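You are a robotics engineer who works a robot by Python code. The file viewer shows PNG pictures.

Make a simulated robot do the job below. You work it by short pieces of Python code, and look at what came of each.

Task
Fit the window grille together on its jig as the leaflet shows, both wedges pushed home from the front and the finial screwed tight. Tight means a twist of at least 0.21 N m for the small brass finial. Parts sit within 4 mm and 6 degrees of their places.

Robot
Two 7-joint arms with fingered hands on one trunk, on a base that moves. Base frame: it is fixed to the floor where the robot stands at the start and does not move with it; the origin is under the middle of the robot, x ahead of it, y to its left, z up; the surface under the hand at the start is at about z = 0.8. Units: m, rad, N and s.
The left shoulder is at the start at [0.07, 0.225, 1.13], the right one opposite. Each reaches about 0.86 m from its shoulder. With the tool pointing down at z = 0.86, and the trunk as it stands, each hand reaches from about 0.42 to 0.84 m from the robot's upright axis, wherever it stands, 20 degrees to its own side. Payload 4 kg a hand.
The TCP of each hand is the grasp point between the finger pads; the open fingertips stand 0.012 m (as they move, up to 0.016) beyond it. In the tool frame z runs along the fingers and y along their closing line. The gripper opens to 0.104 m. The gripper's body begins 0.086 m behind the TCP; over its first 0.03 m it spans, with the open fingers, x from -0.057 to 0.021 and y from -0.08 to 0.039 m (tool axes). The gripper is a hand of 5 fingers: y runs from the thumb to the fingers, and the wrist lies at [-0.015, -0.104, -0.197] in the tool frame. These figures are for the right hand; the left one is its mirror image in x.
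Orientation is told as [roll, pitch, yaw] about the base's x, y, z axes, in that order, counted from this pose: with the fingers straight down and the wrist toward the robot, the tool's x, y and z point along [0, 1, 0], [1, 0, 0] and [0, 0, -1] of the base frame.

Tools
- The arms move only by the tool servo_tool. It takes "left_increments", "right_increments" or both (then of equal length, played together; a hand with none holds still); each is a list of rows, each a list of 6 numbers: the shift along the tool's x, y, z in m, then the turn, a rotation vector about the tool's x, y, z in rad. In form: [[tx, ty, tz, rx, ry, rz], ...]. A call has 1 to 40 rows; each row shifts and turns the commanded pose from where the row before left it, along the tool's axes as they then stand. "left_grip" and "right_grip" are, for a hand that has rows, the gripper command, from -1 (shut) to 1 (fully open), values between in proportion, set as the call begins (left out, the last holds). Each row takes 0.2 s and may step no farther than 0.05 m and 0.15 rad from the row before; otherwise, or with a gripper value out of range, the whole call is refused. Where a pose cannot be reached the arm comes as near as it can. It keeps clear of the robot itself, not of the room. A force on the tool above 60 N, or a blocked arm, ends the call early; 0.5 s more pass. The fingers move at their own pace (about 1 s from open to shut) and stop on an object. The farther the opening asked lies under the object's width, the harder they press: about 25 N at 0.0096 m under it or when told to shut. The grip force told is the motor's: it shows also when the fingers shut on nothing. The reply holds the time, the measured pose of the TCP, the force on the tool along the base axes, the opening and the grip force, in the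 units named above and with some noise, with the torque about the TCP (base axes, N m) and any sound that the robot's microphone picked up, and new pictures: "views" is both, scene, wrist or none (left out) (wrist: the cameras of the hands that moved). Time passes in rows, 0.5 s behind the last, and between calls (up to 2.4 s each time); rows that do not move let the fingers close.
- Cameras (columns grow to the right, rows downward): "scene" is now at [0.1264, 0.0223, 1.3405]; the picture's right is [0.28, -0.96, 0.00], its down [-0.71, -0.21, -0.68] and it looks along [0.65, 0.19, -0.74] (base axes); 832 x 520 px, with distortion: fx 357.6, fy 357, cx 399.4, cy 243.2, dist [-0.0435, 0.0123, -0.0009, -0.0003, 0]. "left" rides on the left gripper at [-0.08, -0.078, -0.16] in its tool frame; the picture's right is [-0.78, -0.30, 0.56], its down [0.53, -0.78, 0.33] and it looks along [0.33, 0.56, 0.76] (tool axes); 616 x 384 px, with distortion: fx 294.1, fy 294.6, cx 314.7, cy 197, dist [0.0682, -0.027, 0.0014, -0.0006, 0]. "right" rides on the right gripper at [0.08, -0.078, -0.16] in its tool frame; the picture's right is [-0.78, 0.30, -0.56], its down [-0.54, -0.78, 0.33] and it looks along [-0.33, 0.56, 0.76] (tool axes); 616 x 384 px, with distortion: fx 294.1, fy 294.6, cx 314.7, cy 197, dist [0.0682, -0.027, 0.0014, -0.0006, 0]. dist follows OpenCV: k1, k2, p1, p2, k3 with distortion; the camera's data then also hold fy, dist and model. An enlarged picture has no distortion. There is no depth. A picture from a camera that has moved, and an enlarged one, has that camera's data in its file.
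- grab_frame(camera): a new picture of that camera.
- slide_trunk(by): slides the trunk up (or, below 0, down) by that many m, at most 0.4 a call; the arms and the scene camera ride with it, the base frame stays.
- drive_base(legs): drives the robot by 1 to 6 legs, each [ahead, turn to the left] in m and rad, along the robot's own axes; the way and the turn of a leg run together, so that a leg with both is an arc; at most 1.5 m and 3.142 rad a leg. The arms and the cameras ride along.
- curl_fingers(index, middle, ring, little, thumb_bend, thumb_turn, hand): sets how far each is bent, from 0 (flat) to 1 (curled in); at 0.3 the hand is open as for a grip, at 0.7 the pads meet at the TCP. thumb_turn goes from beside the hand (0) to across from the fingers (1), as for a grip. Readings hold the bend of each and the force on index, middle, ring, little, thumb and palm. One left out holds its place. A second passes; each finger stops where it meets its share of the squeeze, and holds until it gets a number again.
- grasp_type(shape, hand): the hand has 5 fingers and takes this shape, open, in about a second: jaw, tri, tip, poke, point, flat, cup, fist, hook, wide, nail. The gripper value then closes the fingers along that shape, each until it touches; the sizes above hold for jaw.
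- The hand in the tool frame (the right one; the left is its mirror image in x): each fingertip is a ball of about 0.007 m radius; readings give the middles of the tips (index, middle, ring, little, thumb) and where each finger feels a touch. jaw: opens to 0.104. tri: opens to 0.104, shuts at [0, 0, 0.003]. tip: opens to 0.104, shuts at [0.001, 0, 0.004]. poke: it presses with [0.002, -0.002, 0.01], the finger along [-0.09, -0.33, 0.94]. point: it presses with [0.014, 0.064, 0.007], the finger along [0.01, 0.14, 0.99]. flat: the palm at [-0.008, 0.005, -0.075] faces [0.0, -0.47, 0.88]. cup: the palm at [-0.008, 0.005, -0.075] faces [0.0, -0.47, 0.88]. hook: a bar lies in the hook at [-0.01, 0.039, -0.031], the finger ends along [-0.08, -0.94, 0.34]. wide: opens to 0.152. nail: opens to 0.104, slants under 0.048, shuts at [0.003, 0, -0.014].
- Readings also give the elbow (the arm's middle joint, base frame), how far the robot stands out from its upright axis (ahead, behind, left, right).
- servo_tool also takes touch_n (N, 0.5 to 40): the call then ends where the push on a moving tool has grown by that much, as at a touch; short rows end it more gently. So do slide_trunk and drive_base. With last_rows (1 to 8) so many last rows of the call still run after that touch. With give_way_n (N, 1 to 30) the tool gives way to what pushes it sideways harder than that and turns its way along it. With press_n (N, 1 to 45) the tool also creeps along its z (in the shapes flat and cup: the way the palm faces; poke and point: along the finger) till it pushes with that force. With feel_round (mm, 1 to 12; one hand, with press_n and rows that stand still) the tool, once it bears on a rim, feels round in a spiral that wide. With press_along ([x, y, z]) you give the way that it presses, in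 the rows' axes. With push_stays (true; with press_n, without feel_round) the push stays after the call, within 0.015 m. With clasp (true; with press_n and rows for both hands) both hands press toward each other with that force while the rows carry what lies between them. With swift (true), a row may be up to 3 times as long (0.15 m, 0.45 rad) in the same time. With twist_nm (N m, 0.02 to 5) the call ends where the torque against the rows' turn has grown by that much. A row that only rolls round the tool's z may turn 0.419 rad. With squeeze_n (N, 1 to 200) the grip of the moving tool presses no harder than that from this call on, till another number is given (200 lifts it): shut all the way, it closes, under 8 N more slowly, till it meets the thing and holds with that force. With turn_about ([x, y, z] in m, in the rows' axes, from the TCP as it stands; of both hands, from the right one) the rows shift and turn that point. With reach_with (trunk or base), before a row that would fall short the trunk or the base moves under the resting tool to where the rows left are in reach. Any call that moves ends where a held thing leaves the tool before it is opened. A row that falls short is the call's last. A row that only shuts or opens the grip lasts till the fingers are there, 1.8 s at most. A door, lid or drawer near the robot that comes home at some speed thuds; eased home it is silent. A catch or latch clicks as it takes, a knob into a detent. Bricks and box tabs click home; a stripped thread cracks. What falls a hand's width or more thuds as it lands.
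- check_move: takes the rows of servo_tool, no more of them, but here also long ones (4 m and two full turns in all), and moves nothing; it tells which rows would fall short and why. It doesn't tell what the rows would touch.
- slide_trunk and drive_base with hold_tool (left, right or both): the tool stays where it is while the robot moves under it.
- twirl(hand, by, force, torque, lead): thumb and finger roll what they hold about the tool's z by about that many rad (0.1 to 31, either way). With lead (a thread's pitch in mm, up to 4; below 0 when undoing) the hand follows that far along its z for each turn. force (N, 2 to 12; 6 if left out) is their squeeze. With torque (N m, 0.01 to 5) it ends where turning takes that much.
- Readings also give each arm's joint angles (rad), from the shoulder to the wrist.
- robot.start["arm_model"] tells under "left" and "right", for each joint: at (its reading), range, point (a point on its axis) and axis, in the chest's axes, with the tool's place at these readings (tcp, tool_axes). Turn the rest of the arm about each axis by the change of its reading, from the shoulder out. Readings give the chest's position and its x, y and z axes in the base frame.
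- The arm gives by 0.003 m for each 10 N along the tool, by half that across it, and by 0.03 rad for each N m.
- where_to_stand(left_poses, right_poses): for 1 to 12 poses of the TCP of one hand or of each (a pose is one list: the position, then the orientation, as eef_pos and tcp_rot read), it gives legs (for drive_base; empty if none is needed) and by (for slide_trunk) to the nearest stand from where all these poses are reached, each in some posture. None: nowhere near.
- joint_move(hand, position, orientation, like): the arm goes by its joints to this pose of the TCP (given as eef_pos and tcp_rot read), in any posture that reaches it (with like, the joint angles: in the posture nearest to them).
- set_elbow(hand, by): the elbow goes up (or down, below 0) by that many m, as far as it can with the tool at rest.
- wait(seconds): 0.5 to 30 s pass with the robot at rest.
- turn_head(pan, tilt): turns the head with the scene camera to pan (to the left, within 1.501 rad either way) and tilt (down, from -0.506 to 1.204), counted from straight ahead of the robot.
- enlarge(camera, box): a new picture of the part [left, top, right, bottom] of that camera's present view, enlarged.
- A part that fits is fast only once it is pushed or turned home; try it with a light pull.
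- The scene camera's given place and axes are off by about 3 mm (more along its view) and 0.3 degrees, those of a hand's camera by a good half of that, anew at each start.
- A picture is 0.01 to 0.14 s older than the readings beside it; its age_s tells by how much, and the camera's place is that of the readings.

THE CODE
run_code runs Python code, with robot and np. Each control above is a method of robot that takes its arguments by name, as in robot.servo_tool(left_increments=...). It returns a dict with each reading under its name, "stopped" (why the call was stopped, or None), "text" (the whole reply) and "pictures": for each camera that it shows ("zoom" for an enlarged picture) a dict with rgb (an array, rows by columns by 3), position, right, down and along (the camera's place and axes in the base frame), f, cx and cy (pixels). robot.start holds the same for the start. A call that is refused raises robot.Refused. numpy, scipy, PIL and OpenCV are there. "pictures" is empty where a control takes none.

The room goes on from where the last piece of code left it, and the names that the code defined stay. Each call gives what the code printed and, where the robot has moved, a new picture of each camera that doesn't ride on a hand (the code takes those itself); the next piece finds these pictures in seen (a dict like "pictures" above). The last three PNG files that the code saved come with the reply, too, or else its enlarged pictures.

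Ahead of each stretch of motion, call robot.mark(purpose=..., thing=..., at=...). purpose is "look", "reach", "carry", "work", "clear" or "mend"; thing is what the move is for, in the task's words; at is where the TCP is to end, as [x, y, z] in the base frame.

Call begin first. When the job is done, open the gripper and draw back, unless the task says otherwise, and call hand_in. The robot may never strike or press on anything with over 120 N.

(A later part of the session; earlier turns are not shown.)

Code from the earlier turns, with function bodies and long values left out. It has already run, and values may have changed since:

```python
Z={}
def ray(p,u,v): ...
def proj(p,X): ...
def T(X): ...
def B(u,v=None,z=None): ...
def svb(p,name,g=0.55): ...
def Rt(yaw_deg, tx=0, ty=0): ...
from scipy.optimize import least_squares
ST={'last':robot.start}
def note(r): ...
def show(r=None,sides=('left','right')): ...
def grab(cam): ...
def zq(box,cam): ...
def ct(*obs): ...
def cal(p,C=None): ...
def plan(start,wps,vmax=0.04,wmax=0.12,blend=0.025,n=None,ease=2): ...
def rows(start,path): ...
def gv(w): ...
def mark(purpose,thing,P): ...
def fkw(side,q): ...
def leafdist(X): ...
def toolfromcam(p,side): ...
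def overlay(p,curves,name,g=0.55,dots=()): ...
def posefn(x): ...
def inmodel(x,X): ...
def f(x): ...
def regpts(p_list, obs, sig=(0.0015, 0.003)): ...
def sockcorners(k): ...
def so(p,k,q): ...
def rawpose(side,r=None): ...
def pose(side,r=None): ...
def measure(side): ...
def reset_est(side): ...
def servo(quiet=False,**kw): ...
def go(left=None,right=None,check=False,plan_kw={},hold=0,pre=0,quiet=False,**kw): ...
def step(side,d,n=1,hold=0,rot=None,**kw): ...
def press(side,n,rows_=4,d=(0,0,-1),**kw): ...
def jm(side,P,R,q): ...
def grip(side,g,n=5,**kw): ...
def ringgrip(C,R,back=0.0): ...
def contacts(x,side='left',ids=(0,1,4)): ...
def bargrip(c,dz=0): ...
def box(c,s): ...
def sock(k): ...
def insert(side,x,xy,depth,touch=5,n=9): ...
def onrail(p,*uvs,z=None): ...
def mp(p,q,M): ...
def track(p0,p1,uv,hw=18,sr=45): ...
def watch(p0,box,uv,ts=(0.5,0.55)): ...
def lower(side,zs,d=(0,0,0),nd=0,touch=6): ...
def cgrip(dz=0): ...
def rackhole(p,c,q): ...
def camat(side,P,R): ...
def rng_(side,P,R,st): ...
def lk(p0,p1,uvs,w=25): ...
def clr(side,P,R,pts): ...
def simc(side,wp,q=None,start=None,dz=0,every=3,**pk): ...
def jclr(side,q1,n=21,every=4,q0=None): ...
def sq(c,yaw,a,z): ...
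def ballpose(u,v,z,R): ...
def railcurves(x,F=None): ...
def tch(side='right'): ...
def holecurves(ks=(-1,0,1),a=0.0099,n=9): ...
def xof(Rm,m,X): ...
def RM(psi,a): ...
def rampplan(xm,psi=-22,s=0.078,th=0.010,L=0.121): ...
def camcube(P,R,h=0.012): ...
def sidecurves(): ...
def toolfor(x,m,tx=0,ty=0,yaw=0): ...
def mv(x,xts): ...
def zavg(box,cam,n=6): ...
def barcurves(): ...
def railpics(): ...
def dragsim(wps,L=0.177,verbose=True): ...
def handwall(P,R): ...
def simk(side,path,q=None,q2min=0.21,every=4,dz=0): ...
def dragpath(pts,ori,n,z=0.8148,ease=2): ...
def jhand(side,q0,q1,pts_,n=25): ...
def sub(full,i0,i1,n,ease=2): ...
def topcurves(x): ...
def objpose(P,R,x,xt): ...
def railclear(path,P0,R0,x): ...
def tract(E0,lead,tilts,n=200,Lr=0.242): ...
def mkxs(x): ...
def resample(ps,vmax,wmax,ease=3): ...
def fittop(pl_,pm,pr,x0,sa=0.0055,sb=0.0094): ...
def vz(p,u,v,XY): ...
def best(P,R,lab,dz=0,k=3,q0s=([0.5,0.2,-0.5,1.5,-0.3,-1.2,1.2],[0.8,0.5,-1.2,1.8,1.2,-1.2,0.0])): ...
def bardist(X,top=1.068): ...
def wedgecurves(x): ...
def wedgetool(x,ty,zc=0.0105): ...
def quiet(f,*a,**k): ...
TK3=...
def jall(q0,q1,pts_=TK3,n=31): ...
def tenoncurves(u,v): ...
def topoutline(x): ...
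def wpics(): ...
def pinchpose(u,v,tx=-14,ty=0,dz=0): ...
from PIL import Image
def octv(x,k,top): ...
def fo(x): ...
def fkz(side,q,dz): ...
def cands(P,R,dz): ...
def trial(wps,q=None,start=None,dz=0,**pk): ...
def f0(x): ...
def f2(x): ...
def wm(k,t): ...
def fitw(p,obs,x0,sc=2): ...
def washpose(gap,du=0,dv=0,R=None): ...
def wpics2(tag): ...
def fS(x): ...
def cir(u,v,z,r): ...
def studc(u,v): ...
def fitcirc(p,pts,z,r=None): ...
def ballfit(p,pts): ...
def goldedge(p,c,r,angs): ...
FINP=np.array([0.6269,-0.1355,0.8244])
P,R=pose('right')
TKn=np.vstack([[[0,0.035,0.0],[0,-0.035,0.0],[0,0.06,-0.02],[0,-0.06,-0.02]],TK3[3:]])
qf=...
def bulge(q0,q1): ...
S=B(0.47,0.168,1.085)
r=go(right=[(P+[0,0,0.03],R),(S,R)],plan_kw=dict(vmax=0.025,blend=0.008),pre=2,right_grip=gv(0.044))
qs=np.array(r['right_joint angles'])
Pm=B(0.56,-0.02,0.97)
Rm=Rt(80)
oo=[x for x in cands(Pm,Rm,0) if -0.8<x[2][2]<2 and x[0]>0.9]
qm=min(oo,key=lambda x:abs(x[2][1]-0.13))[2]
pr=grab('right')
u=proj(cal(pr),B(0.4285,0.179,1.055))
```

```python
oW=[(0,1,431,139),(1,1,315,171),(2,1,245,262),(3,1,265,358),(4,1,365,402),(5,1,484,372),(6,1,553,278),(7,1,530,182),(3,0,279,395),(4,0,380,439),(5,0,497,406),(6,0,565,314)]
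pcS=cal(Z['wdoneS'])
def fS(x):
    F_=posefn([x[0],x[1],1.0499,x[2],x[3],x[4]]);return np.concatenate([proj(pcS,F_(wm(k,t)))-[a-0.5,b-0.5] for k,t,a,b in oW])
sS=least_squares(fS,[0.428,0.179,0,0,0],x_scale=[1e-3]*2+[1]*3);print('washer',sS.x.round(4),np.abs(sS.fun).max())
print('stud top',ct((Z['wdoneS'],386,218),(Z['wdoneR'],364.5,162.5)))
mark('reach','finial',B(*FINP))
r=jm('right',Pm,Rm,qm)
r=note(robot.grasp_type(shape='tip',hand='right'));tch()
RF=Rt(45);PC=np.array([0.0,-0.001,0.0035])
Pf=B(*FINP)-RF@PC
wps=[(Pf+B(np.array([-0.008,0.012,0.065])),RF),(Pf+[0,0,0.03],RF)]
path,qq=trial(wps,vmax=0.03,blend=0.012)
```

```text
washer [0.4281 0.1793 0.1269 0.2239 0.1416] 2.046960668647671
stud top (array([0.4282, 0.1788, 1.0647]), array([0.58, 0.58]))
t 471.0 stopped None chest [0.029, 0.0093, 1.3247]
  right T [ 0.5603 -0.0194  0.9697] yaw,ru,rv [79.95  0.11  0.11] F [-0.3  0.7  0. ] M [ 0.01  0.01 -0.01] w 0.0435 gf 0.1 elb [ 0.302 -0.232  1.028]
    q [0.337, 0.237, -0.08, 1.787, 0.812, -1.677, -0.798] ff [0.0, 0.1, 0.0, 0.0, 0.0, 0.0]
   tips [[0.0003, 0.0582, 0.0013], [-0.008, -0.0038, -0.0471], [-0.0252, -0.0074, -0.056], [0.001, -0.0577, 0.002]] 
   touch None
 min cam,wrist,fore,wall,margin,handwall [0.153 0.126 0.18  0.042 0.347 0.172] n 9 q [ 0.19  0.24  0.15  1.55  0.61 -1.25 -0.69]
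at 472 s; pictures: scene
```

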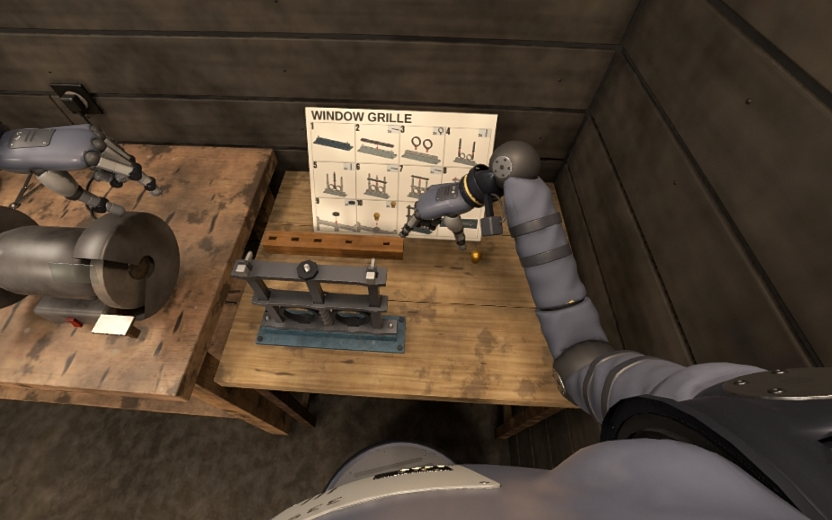

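```python
TKt=np.vstack([[[0,0.04,0.008],[0,-0.04,0.012],[0,0.056,-0.03],[-0.045,0.04,-0.045]],TK3[3:]])
for yaw in (30,45,60):
    RF=Rt(yaw);Pf=B(*FINP)-RF@PC
    print(yaw,round(min(leafdist(Pf+RF@k) for k in TKt),3))
RF=Rt(45);Pf=B(*FINP)-RF@PC
wps=[(Pf+B(np.array([-0.008,0.012,0.065])),RF),(Pf+[0,0,0.028],RF)]
path=plan(pose('right'),wps,vmax=0.03,blend=0.012)
cl=min(leafdist(p+r_@k) for p,r_ in path for k in TKt);print(cl)
if cl>0.015:
    r=go(right=wps,plan_kw=dict(vmax=0.03,blend=0.012),right_grip=gv(0.046),hold=1);tch()
    Z['finR1']=zq([230,200,360,320],'right');svb(Z['finR1'],'a.png',0.7)
    ps=grab('scene');u=proj(cal(ps),B(*FINP));Z['finS1']=zq([int(u[0]-36),int(u[1]-28),int(u[0]+36),int(u[1]+17)],'scene');svb(Z['finS1'],'b.png',0.7)
```

```text
30 0.026
45 0.028
60 0.028
0.04065305537714146
t 474.1 stopped None chest [0.0298, 0.0085, 1.3245]
  right T [ 0.6284 -0.1356  0.8556] yaw,ru,rv [45.    0.   -0.06] F [ 0.  -0.2 -0.4] M [ 0.03  0.01 -0.06] w 0.0455 gf 0.1 elb [ 0.26  -0.259  1.015]
    q [0.188, 0.25, 0.145, 1.534, 0.62, -1.244, -0.686] ff [0.0, 0.0, 0.0, 0.0, 0.1, 0.0]
  > right joints allow a turn about the tool's z of: [0.873, -2.443]
    est right [ 0.6282 -0.1356  0.8557]
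   tips [[-0.0002, 0.0296, 0.0044], [-0.0093, -0.0039, -0.0465], [-0.0249, -0.0076, -0.0546], [0.0003, -0.0313, 0.003]] 
   touch None
at 474 s; pictures: scene, a.png, b.png
```

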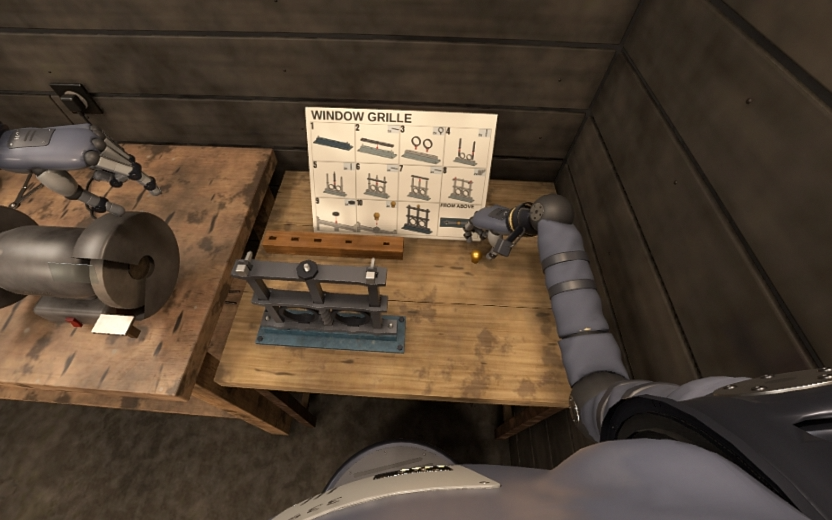

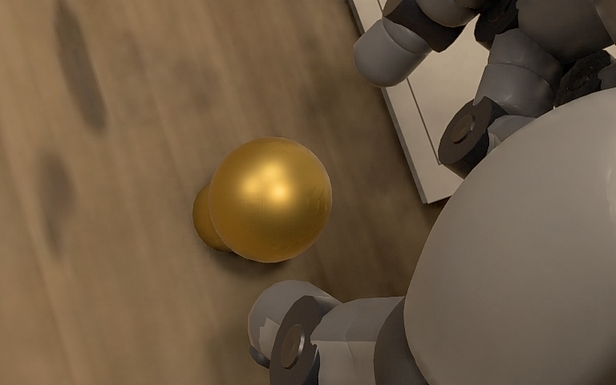

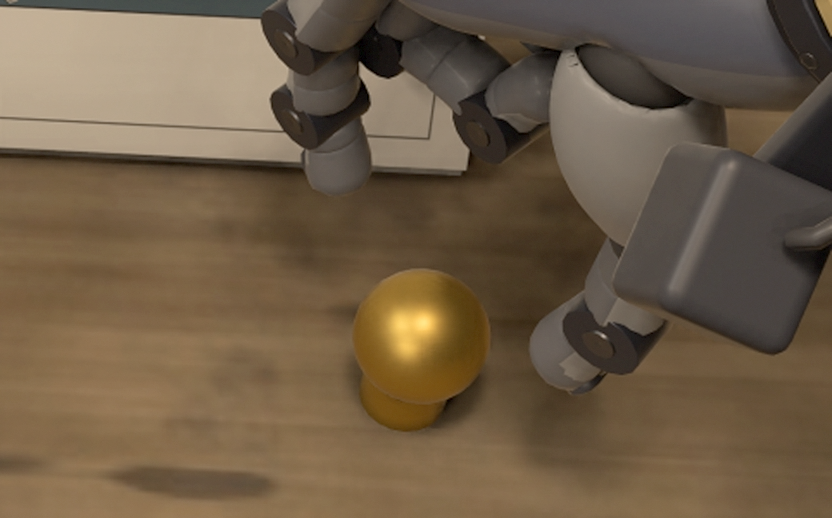

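```python
BR=0.01365
e=goldedge(Z['finR1'],(270,199),62,list(range(-150,140,15)));o,d,a=ballfit(Z['finR1'],e)
Pc,Rc_=toolfromcam(Z['finR1'],'right')
C1=o+d*BR/np.sin(a);C2=o+d*(0.8244-o[2])/d[2]
print(T(C1),T(C2),Rc_.T@(C1-Pc),Rc_.T@(C2-Pc))
bt=Rc_.T@(C2-Pc)
P,R=pose('right')
tgt=np.array([0.0002,-0.0009,0.0030])
Pg=P+R@(bt-tgt);print(T(Pg))
r=go(right=[(Pg+[0,0,0.012],R),(Pg,R)],plan_kw=dict(vmax=0.012,ease=1,blend=0.003),touch_n=4)
r=grip('right',-1,n=3,squeeze_n=8);tch()
Z['finR2']=zq([260,205,360,305],'right');svb(Z['finR2'],'a.png',0.7)
ps=grab('scene');u=proj(cal(ps),B(*FINP));Z['finS2']=zq([int(u[0]-30),int(u[1]-20),int(u[0]+30),int(u[1]+17)],'scene');svb(Z['finS2'],'b.png',0.7)
```

```text
[ 0.6261 -0.1364  0.8243] [ 0.626  -0.1364  0.8244] [ 0.0018 -0.0012  0.031 ] [ 0.0018 -0.0013  0.0309]
[ 0.6268 -0.1348  0.8278]
t 475.6 stopped None chest [0.0297, 0.0086, 1.3245]
  right T [ 0.6267 -0.1352  0.8264] yaw,ru,rv [45.23  0.06 -0.06] F [0.8 0.7 0.7] M [-0.   -0.01  0.02] w 0.0455 gf 0.1 elb [ 0.252 -0.253  1.012]
    q [0.176, 0.239, 0.136, 1.461, 0.627, -1.169, -0.731] ff [0.1, 0.0, 0.0, 0.0, 0.1, 0.0]
  > right joints allow a turn about the tool's z of: [0.873, -1.745]
    est right [ 0.6266 -0.1346  0.8273]
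t 477.5 stopped None chest [0.0296, 0.0086, 1.3245]
  right T [ 0.6269 -0.1347  0.8287] yaw,ru,rv [45.05 -0.06 -0.17] F [ 0.5 -0.3  0.2] M [0.03 0.01 0.  ] w 0.0203 gf 8.1 elb [ 0.252 -0.253  1.012]
    q [0.178, 0.239, 0.136, 1.463, 0.627, -1.169, -0.73] ff [7.5, 0.0, 0.0, 0.1, 6.6, 0.0]
  > right joints allow a turn about the tool's z of: [0.873, -1.745]
    est right [ 0.6266 -0.1346  0.8273]
   tips [[0.0009, 0.0172, 0.0039], [-0.0083, -0.003, -0.0534], [-0.0255, -0.0067, -0.0607], [-0.0005, -0.0192, 0.0021]] 
   touch [[0.0011, 0.0123, 0.0062], None, None, None, [0.0, -0.0134, 0.0047]]
at 477 s; pictures: scene, a.png, b.png
```

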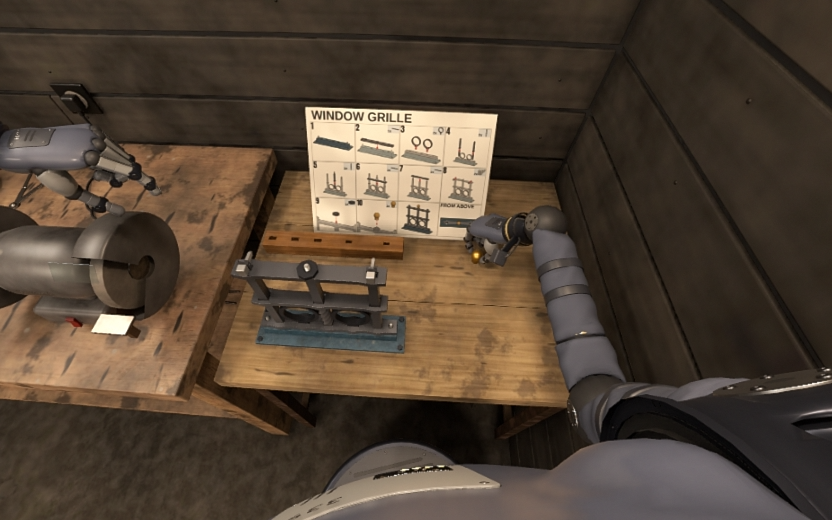

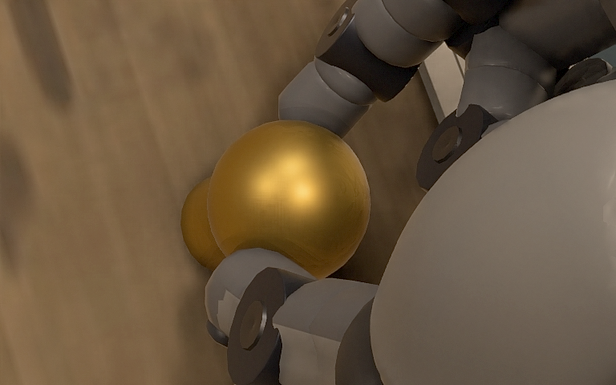

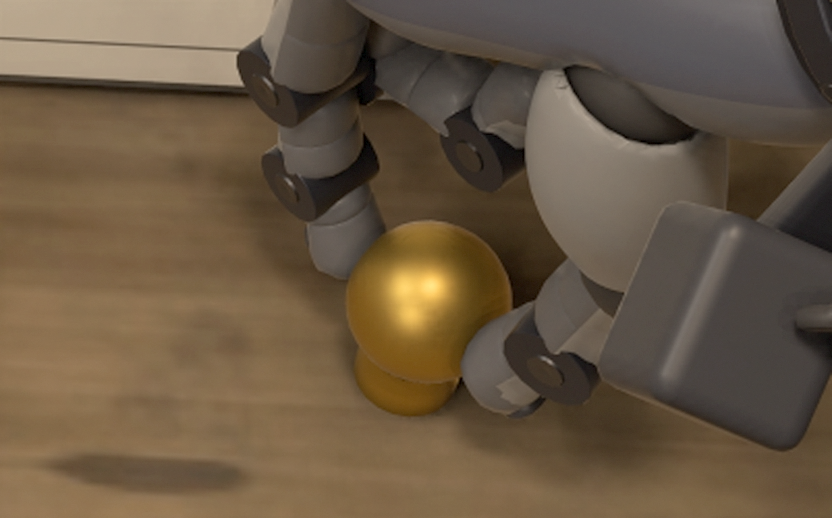

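```python
P,R=pose('right')
STUD=np.array([0.4283,0.1790,1.0645])
bT=np.array([0.0003,-0.0007,0.003]);FH=0.0232
def finpose(gap,yaw,du=0,dv=0,tx=0,ty=0):
    R=Rt(yaw,tx,ty);return B(STUD[0]+du,STUD[1]+dv,STUD[2]+gap+FH)-R@bT,R
for yaw in (80,95,110):
    Ph,Rh=finpose(0.007,yaw)
    wps=[(P+[0,0,0.04],R),(B(0.54,0.06,1.06),Rt(45+(yaw-45)*0.7)),(Ph+B(np.array([0.02,-0.02,0.016])),Rh),(Ph,Rh)]
    print(yaw);path,qq=trial(wps,vmax=0.03,wmax=0.1,blend=0.02)
    print('  finial clr',min(bardist(p+r_@np.array([0,0,0.0262])) for p,r_ in path[:-3]))
    Pe,Re=finpose(-0.0107,yaw)
    _,q_=trial([(Pe,Re)],q=qq,start=(Ph,Rh))
    _=trial([finpose(-0.0107,yaw-45)],q=q_,start=(Pe,Re))
```

```text
80
 min cam,wrist,fore,wall,margin,handwall [0.127 0.089 0.077 0.039 0.099 0.173] n 19 q [ 0.59 -0.06 -0.59  2.    0.59 -1.84 -0.13]
  finial clr 0.03727279154201888
 min cam,wrist,fore,wall,margin,handwall [0.172 0.071 0.078 0.175 0.208 0.5  ] n 1 q [ 0.55 -0.04 -0.61  1.99  0.57 -1.8  -0.15]
 min cam,wrist,fore,wall,margin,handwall [0.172 0.071 0.076 0.17  0.071 0.487] n 9 q [ 0.58 -0.06 -0.85  2.07  0.06 -1.94  0.61]
95
 min cam,wrist,fore,wall,margin,handwall [0.138 0.089 0.072 0.039 0.059 0.173] n 19 q [ 0.62 -0.08 -0.54  1.92  0.74 -1.87 -0.37]
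  finial clr 0.03719225481299212
 min cam,wrist,fore,wall,margin,handwall [0.171 0.071 0.071 0.182 0.172 0.512] n 1 q [ 0.58 -0.06 -0.55  1.91  0.73 -1.83 -0.4 ]
 min cam,wrist,fore,wall,margin,handwall [0.171 0.071 0.073 0.17  0.156 0.487] n 9 q [ 0.55 -0.04 -0.76  2.08  0.22 -1.85  0.36]
110
 min cam,wrist,fore,wall,margin,handwall [0.148 0.089 0.066 0.038 0.032 0.173] n 19 q [ 0.66 -0.1  -0.5   1.81  0.87 -1.93 -0.6 ]
  finial clr 0.0371047656357107
 min cam,wrist,fore,wall,margin,handwall [0.167 0.071 0.064 0.193 0.109 0.528] n 1 q [ 0.62 -0.09 -0.51  1.81  0.86 -1.9  -0.63]
 min cam,wrist,fore,wall,margin,handwall [0.168 0.071 0.065 0.171 0.125 0.491] n 9 q [ 0.54 -0.03 -0.68  2.05  0.4  -1.8   0.1 ]
at 477 s; pictures: none, as the robot has not moved
```

```python
DZ=0.115
for yaw in (80,95,110):
    Ph,Rh=finpose(0.007,yaw)
    P1=P+[0,0,DZ]
    wps=[(B(0.53,0.07,1.085),Rt(45+(yaw-45)*0.7)),(Ph+B(np.array([0.02,-0.02,0.014])),Rh),(Ph,Rh)]
    print(yaw);path,qq=trial(wps,start=(P1,R),dz=DZ,vmax=0.03,wmax=0.1,blend=0.02)
    print('  finial clr',min(bardist(p+r_@np.array([0,0,0.0262])) for p,r_ in path[:-3]))
    Pe,Re=finpose(-0.0107,yaw)
    _,q_=trial([(Pe,Re)],q=qq,start=(Ph,Rh),dz=DZ)
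    _=trial([finpose(-0.0107,yaw-60)],q=q_,start=(Pe,Re),dz=DZ)
print([l for l in ST['last']['text'].split('\n') if 'trunk' in l])
```

```text
80
 min cam,wrist,fore,wall,margin,handwall [0.152 0.089 0.136 0.043 0.432 0.18 ] n 17 q [ 0.41  0.07 -0.69  1.9   0.53 -1.52 -0.23]
  finial clr 0.03915839541605267
 min cam,wrist,fore,wall,margin,handwall [0.172 0.071 0.128 0.123 0.482 0.5  ] n 1 q [ 0.38  0.08 -0.7   1.87  0.52 -1.47 -0.25]
 min cam,wrist,fore,wall,margin,handwall [0.172 0.071 0.13  0.116 0.276 0.487] n 11 q [ 0.45  0.04 -1.04  1.9  -0.12 -1.73  0.95]
95
 min cam,wrist,fore,wall,margin,handwall [0.161 0.089 0.131 0.043 0.365 0.18 ] n 17 q [ 0.44  0.05 -0.64  1.82  0.7  -1.57 -0.51]
  finial clr 0.039084272217245704
 min cam,wrist,fore,wall,margin,handwall [0.171 0.071 0.122 0.134 0.456 0.512] n 1 q [ 0.42  0.05 -0.65  1.79  0.69 -1.53 -0.54]
 min cam,wrist,fore,wall,margin,handwall [0.171 0.071 0.124 0.116 0.411 0.487] n 11 q [ 0.4   0.08 -0.95  1.95 -0.02 -1.6   0.67]
110
 min cam,wrist,fore,wall,margin,handwall [0.17  0.089 0.124 0.042 0.269 0.18 ] n 17 q [ 0.49  0.01 -0.6   1.71  0.83 -1.66 -0.77]
  finial clr 0.0390040786946861
 min cam,wrist,fore,wall,margin,handwall [0.167 0.071 0.117 0.148 0.386 0.528] n 1 q [ 0.47  0.02 -0.61  1.69  0.82 -1.62 -0.8 ]
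 min cam,wrist,fore,wall,margin,handwall [0.168 0.071 0.118 0.116 0.409 0.487] n 11 q [ 0.37  0.09 -0.86  1.95  0.14 -1.5   0.37]
['trunk travel left (down, up): [-0.82, 0.12]']
at 477 s; pictures: none, as the robot has not moved
```

```python
YF=72
mark('carry','finial',finpose(-0.002,YF)[0])
r=note(robot.slide_trunk(by=0.115));reset_est('right');reset_est('left');show(r,['right']);tch()
Ph,Rh=finpose(0.007,YF)
wps=[(B(0.53,0.07,1.085),Rt(64)),(Ph+B(np.array([0.02,-0.02,0.014])),Rh),(Ph,Rh)]
if not r['stopped'] and r['right_finger forces'][0]>3:
    r=go(right=wps,plan_kw=dict(vmax=0.028,wmax=0.1,blend=0.02,ease=3),hold=2);tch()
def fpics(tag,sc=False):
    Z['fR'+tag]=zq([255,220,345,300],'right')
    pl=grab('left');u=proj(cal(pl),B(STUD[0],STUD[1],1.074));Z['fL'+tag]=zq([int(u[0]-36),int(u[1]-23),int(u[0]+36),int(u[1]+22)],'left')
    for k,n in(('fR','a'),('fL','b')):
        im=(255*(Z[k+tag]['rgb']/255.)**0.55).astype(np.uint8);Image.fromarray(im).resize((1232,770),Image.BICUBIC).save(n+'.png')
    ps=grab('scene');u=proj(cal(ps),B(STUD[0],STUD[1],1.074));Z['fS'+tag]=zq([int(u[0]-36),int(u[1]-23),int(u[0]+36),int(u[1]+22)],'scene');svb(Z['fS'+tag],'c.png',0.6)
fpics('1')
```

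```text
t 479.4 stopped None chest [0.0285, 0.0089, 1.4399]
  right T [ 0.6265 -0.1348  0.9421] yaw,ru,rv [45.05 -0.06 -0.17] F [ 0.3 -0.2 -1.8] M [-0.02  0.01  0.01] w 0.0198 gf 8.0 elb [ 0.254 -0.249  1.126]
    q [0.18, 0.227, 0.15, 1.459, 0.616, -1.175, -0.742] ff [6.4, 0.0, 0.0, 0.0, 6.5, 0.1]
   tips [[0.0014, 0.0165, 0.0042], [-0.0075, -0.0025, -0.0591], [-0.0247, -0.0038, -0.0652], [-0.0005, -0.0192, 0.0021]] 
   touch [[0.0011, 0.0117, 0.0055], None, None, None, [-0.0005, -0.014, 0.0053]]
t 483.9 stopped None chest [0.0296, 0.0085, 1.4386]
  right T [0.428  0.1798 1.099 ] yaw,ru,rv [71.64  0.23 -0.23] F [-0.7  0.3 -1.2] M [ 0.03  0.02 -0.01] w 0.0197 gf 8.5 elb [ 0.34  -0.196  1.163]
    q [0.52, 0.201, -0.876, 1.937, 0.532, -1.421, 0.098] ff [6.4, 0.0, 0.0, 0.0, 6.3, 0.0]
  > right joints allow a turn about the tool's z of: [1.047, -3.316]
    est right [0.4284 0.1795 1.099 ]
   tips [[0.0014, 0.0165, 0.0042], [-0.0075, -0.0025, -0.0591], [-0.0247, -0.0038, -0.0652], [0.0006, -0.0184, 0.0028]] 
   touch [[0.0011, 0.0115, 0.0068], None, None, None, [0.0007, -0.014, 0.0051]]
at 484 s; pictures: scene, a.png, b.png, c.png
```

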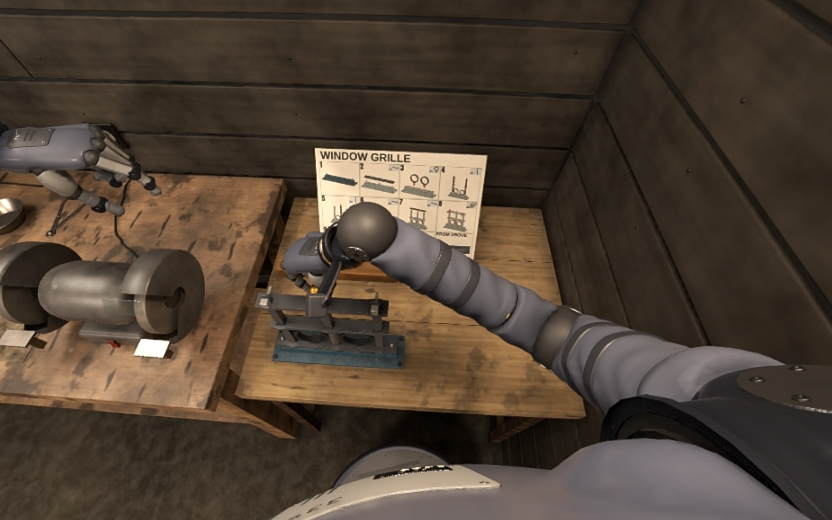

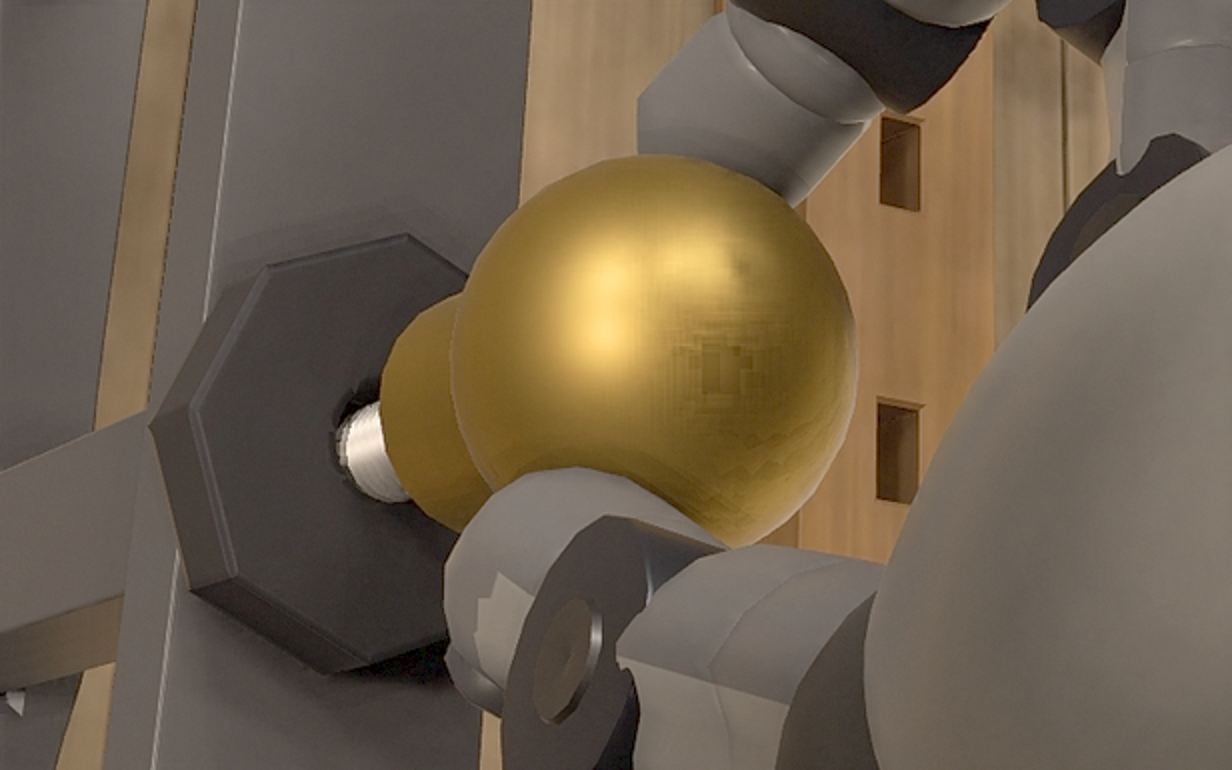

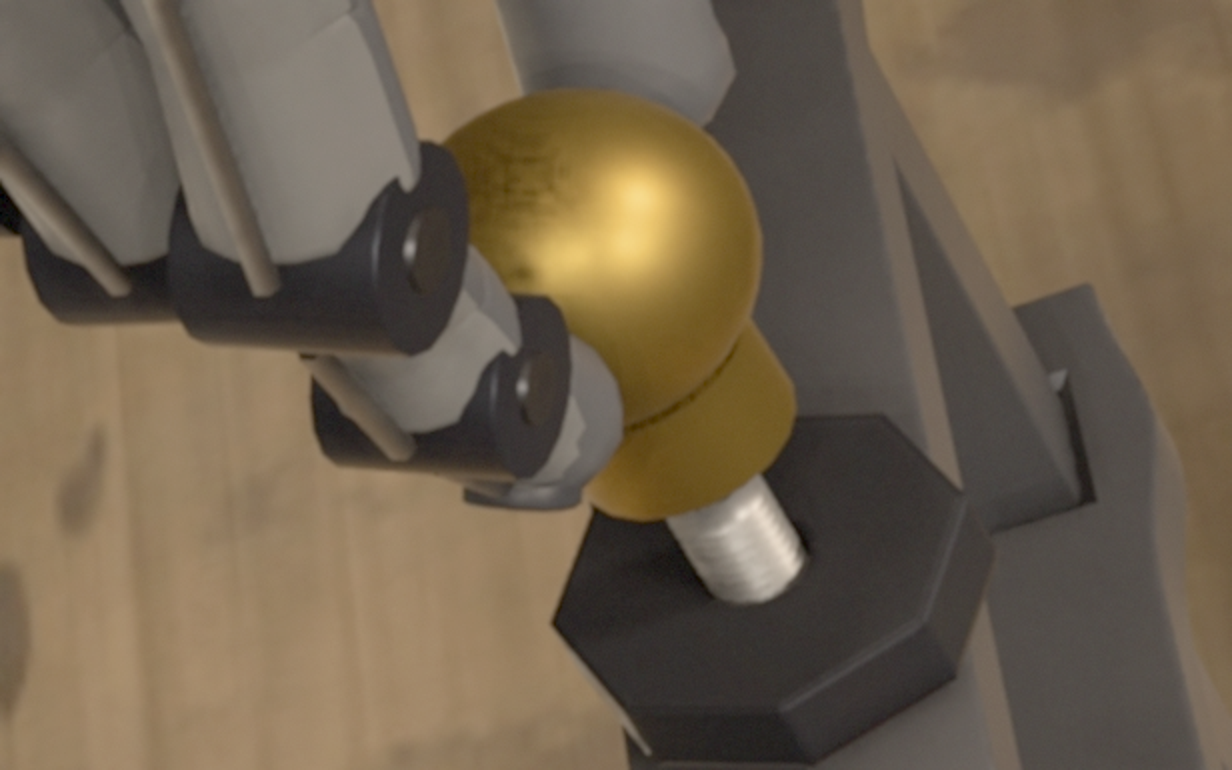

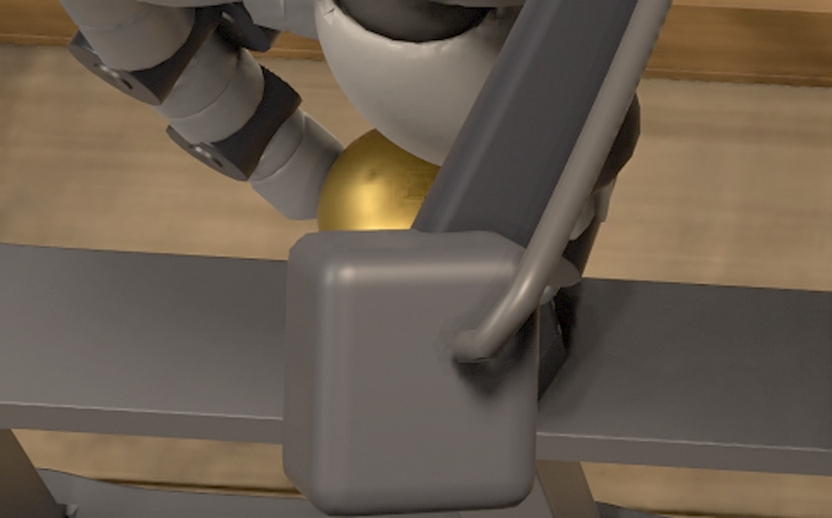

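```python
WPOSE=[0.4281,0.1793,1.0499,0,0,0.14]
def camfix(p,obs):
    pc=dict(cal(p));F_=posefn(WPOSE)
    def mkc(x):
        q=dict(pc);q['position']=np.array(pc['position'])+x[0]*np.array(pc['right'])+x[1]*np.array(pc['down']);return q
    s=least_squares(lambda x:np.concatenate([proj(mkc(x),F_(wm(k,t)))-[a/2-0.5,b/2-0.5] for k,t,a,b in obs]),[0,0],x_scale=1e-3)
    print('  cam shift',s.x.round(4),'res',np.abs(s.fun).max().round(1));return mkc(s.x)
def finfit(views,x0):
    # views: (cam, ballpts, neckpts); x: ball centre u,v,z, tilt du/dz,dv/dz
    def f(x):
        C=B(*x[:3]);ax=B(np.array([x[3],x[4],1.]));ax/=np.linalg.norm(ax);b=C-FH*ax;o=[]
        for pc,bp,npt in views:
            for a,b_ in bp:
                o_,d=ray(pc,a,b_);X=C-o_;o.append((np.linalg.norm(X-d*(X@d))-BR)*0.5)
            for a,b_ in npt:
                o_,d=ray(pc,a,b_);X=o_+d*((b-o_)@ax)/(d@ax);o.append(np.linalg.norm(X-b)-0.0086)
        return np.array(o)/1e-4
    s=least_squares(f,x0,x_scale=[1e-3]*3+[.02]*2,loss='soft_l1');x=s.x
    print('ball',x[:3].round(4),'tilt deg (top toward +u,+v)',np.degrees(x[3:]).round(1),'base',(x[:3]-FH*np.array([x[3],x[4],1])).round(4),'res mm',(np.abs(s.fun).max()*0.1).round(2));return x
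h=lambda L:[(a/2-0.5,b/2-0.5) for a,b in L]
cR=camfix(Z['fR1'],[(2,1,408,234),(3,1,266,266),(4,1,190,405),(5,1,236,578),(4,0,150,425),(5,0,190,591),(6,0,325,673)])
cL=camfix(Z['fL1'],[(5,1,885,416),(4,1,963,490),(3,1,922,622),(2,1,780,712),(0,1,553,622),(4,0,995,545),(3,0,955,680),(2,0,812,764)])
bR=h([(640,155),(560,176),(500,222),(466,285),(790,205),(835,268),(858,355),(842,440),(800,505),(760,537)])
nR=h([(420,315),(392,352),(381,400),(388,455),(412,500),(445,523)])
bL=h([(445,142),(500,104),(580,88),(650,101),(712,137),(748,190),(762,250),(756,305)])
nL=h([(796,405),(785,445),(755,478),(700,508),(645,521),(600,508)])
xf=finfit([(cR,bR,nR),(cL,bL,nL)],[0.428,0.179,1.095,0,0])
def fincurves(x):
    C=B(*x[:3]);ax=B(np.array([x[3],x[4],1.]));ax/=np.linalg.norm(ax);b=C-FH*ax
    e1=np.cross(ax,[1,0,0]);e1/=np.linalg.norm(e1);e2=np.cross(ax,e1);t=np.linspace(0,2*np.pi,41)[:,None]
    return [b+0.0086*(np.cos(t)*e1+np.sin(t)*e2)],[(C,BR)]
for pc,n in((cR,'a'),(cL,'b')):
    cv_,dt=fincurves(xf);im=overlay(pc,cv_+[cir(0.4283,0.1788,1.0538,0.004),cir(0.4283,0.1788,1.0645,0.003)],None,dots=dt);Image.fromarray(im).resize((1232,770),Image.BICUBIC).save(n+'.png')
```

```text
cam shift [-0.0012 -0.0003] res 1.5
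  cam shift [-0.0017 -0.0005] res 3.3
ball [0.4282 0.1786 1.0933] tilt deg (top toward +u,+v) [ 1.5 -0. ] base [0.4276 0.1786 1.0701] res mm 0.47
at 484 s; pictures: a.png, b.png
```

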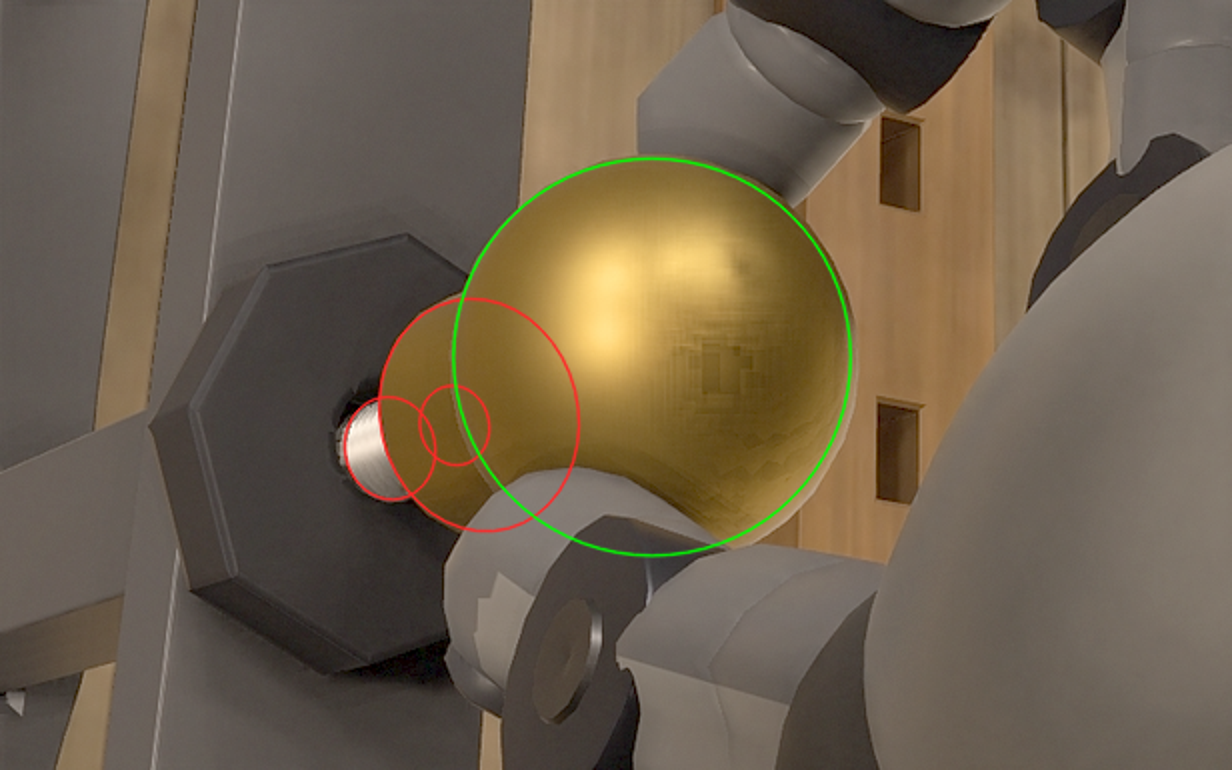

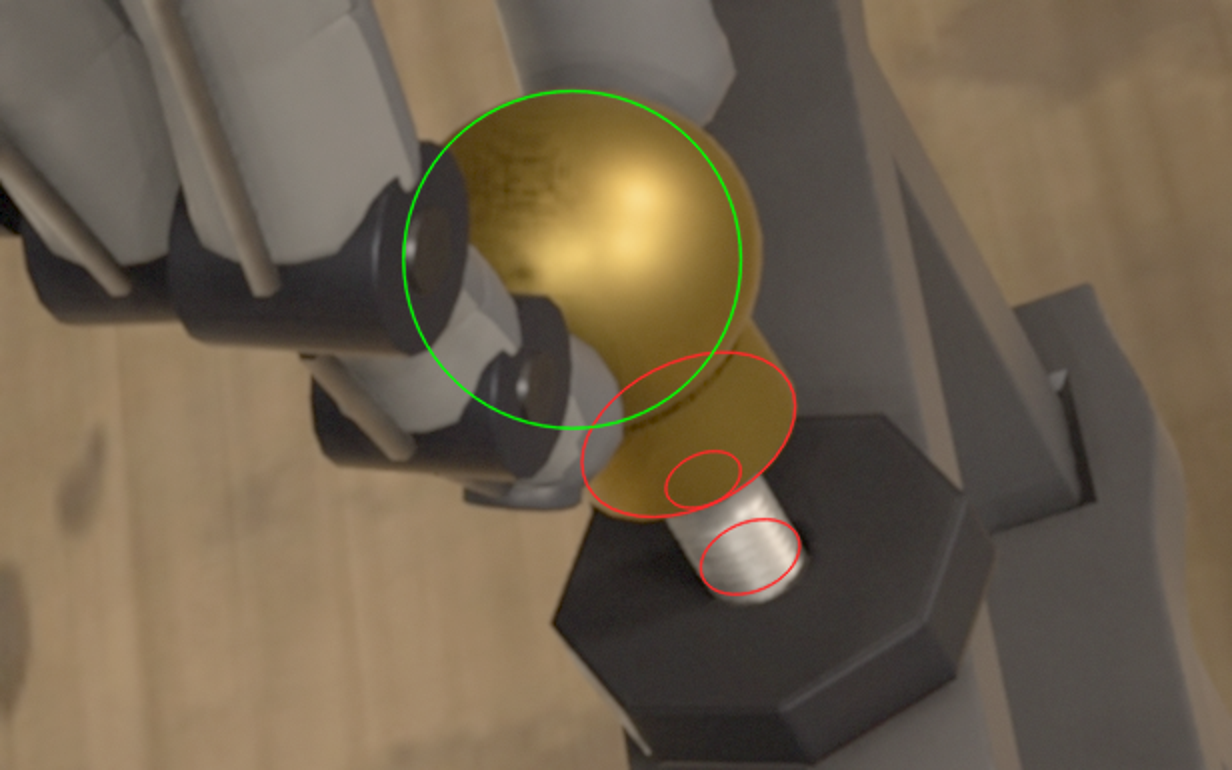

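```python
P,R=pose('right');P0f=P.copy()
d=B(np.array([0.0005,0.0003,0]))
path=[(P+d+[0,0,-0.002],R)]+[(P+d+[0,0,-z],R) for z in np.arange(0.004,0.0125,0.001)]
r=servo(right_increments=rows((P,R),path),touch_n=2.5);tch()
print('went down',P0f[2]-pose('right')[0][2])
fpics('2')
```

```text
t 486.7 stopped stopped in row 10 (right hand): the force on the tool changed by as much as was asked; the commanded pose now lies on the row's line, as far along as the tool got chest [0.0292, 0.0082, 1.4386]
  right T [0.4287 0.1785 1.0877] yaw,ru,rv [72.15  0.06  0.  ] F [-0.9 -0.4  0.9] M [-0.01 -0.02  0.02] w 0.0194 gf 7.7 elb [ 0.337 -0.199  1.161]
    q [0.51, 0.204, -0.885, 1.915, 0.527, -1.395, 0.082] ff [6.7, 0.1, 0.0, 0.1, 7.4, 0.1]
  > right joints allow a turn about the tool's z of: [1.047, -3.316]
  > stopped in row 10 (right hand): the force on the tool changed by as much as was asked; the commanded pose now lies on the row's line, as far along as the tool got
    est right [0.4285 0.1788 1.0879]
   tips [[0.0014, 0.0165, 0.0042], [-0.0075, -0.0025, -0.0591], [-0.0247, -0.0038, -0.0652], [0.0006, -0.0184, 0.0028]] 
   touch [[0.0007, 0.0117, 0.006], None, None, None, [0.0012, -0.0139, 0.0059]]
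went down 0.011158066397301436
at 487 s; pictures: scene, a.png, b.png, c.png
```

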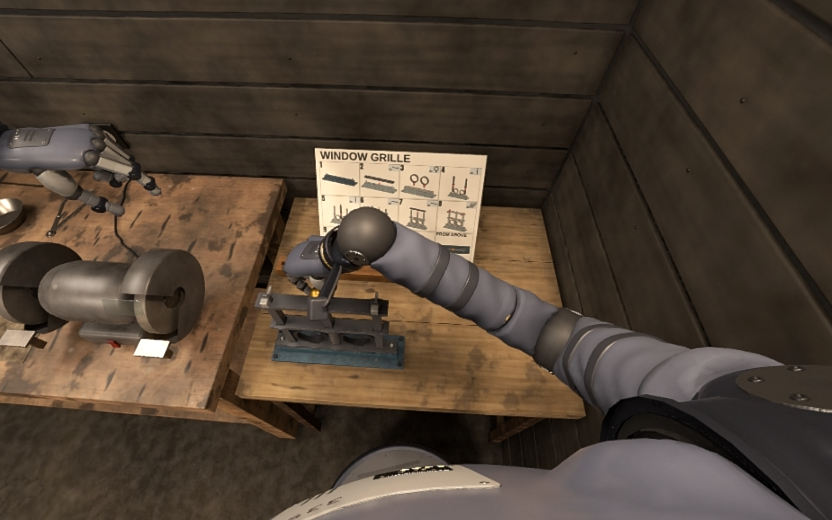

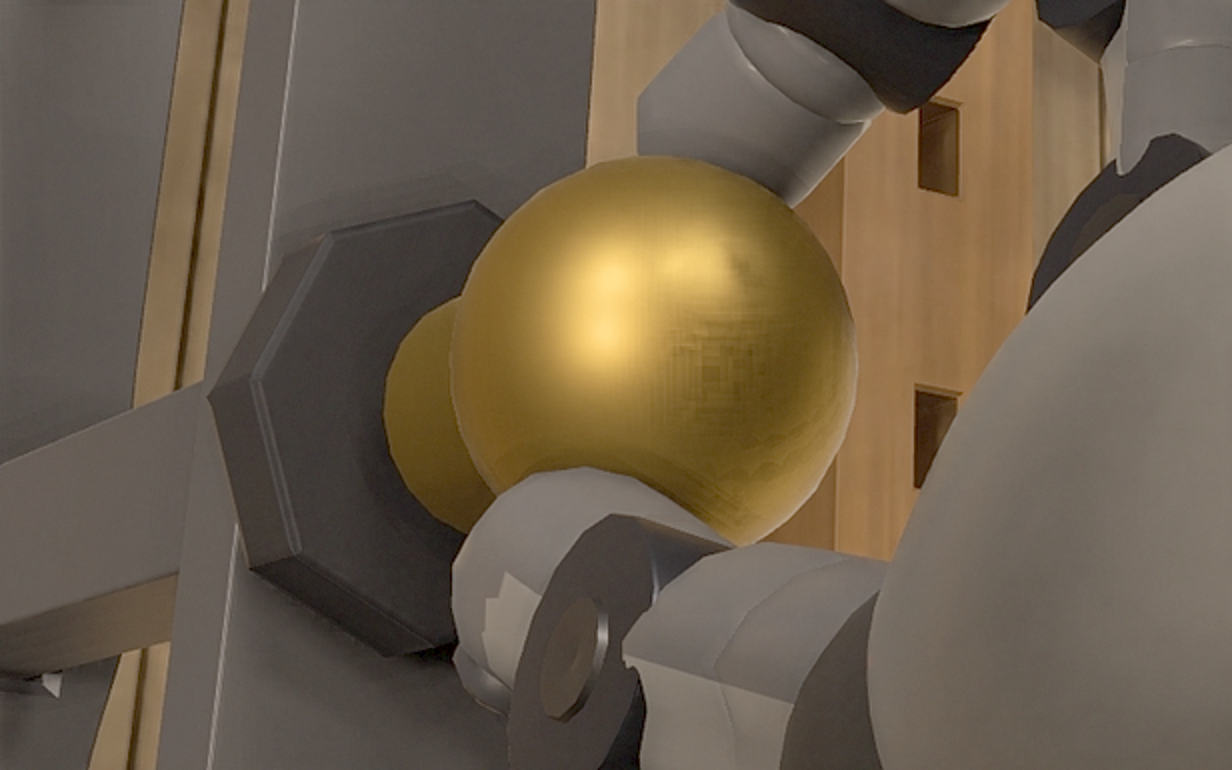

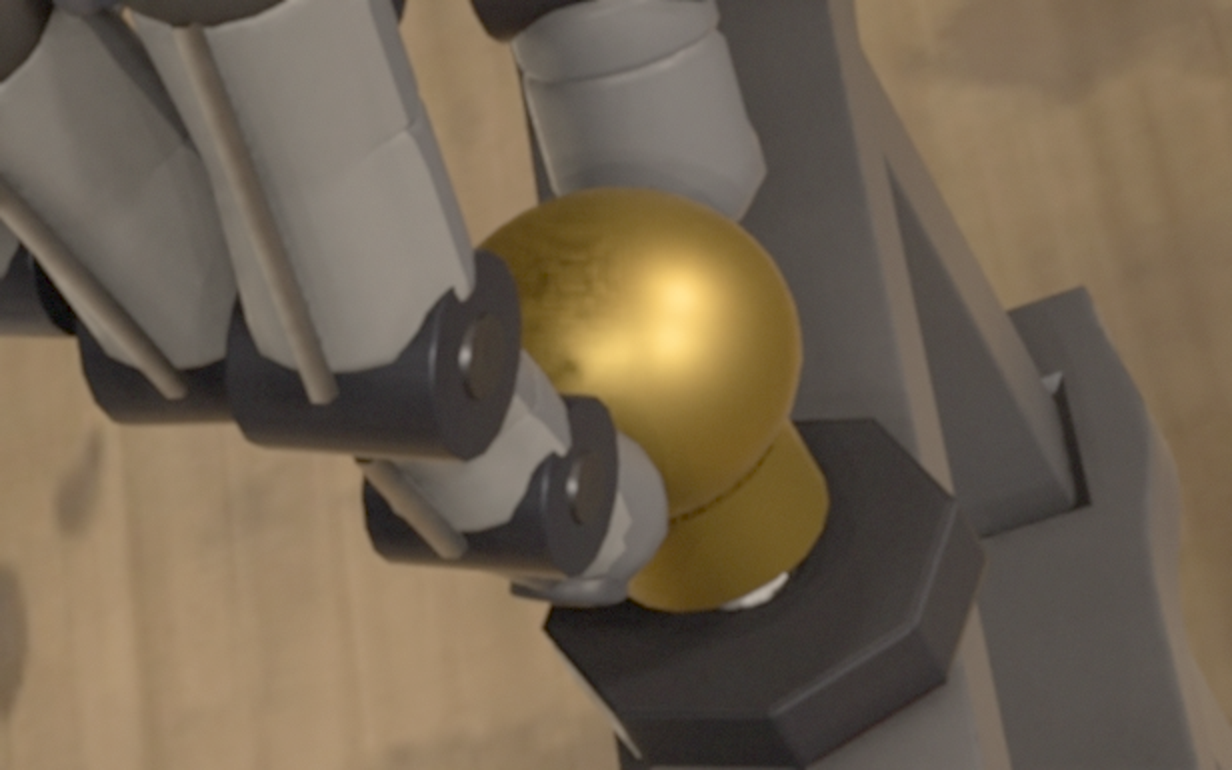

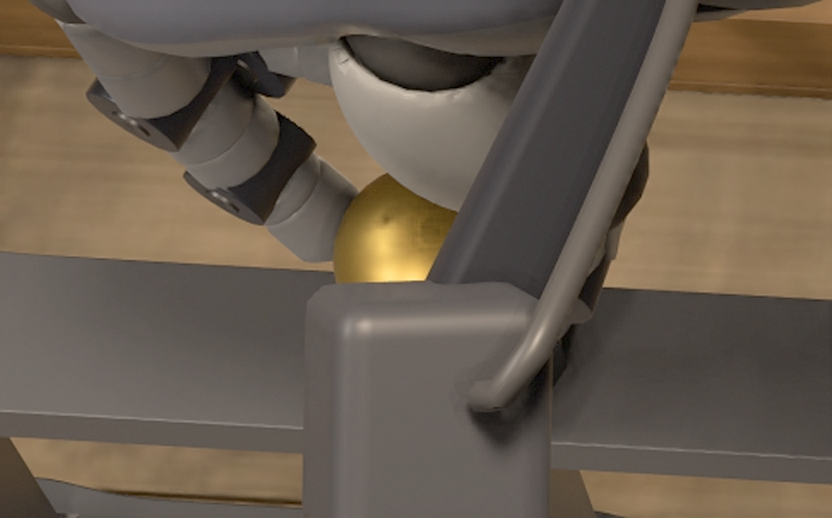

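```python
cL=camfix(Z['fL2'],[(5,1,874,420),(4,1,955,494),(3,1,913,625),(2,1,772,716),(0,1,544,628),(4,0,987,550),(3,0,947,683),(2,0,803,767)])
cR=camfix(Z['fR2'],[(2,1,475,200),(3,1,325,236),(4,1,250,380),(5,1,300,553),(4,0,208,398),(5,0,250,568),(6,0,388,656)])
xf2=finfit([(cR,bR,h([(425,317),(396,354),(384,405),(392,460),(418,503),(450,526)])),(cL,h([(480,243),(545,200),(620,187),(690,201),(750,236),(788,290),(802,350),(794,408)]),h([(829,500),(816,540),(786,572),(735,600),(680,612),(635,600)]))],xf)
P,R=pose('right')
mark('work','finial (screw on)',P-[0,0,0.005])
r=note(robot.twirl(hand='right',by=6.28,force=6,torque=0.28,lead=1.25));reset_est('right');show(r,['right']);tch()
fpics('3')
```

```text
cam shift [-0.0014 -0.0006] res 2.8
  cam shift [-0.0005 -0.001 ] res 2.5
ball [0.4285 0.1788 1.0818] tilt deg (top toward +u,+v) [0.7 0.7] base [0.4282 0.1785 1.0586] res mm 0.74
t 507.2 stopped None chest [0.0294, 0.0084, 1.4386]
  right T [0.4293 0.1797 1.0866] yaw,ru,rv [72.15  0.06  0.  ] F [ 0.3 -0.3  0.6] M [-0.04 -0.04  0.04] w 0.0269 gf 0.1 elb [ 0.337 -0.199  1.161]
    q [0.508, 0.206, -0.885, 1.913, 0.525, -1.391, 0.08] ff [0.0, 0.0, 0.0, 0.0, 0.0, 0.0]
  > fingers rolled: 6.266
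  > strokes: 10
   tips [[0.0084, 0.0196, 0.0042], [-0.0075, -0.0028, -0.052], [-0.025, -0.0051, -0.0585], [-0.006, -0.0209, 0.0036]] 
   touch None
at 507 s; pictures: scene, a.png, b.png, c.png
```

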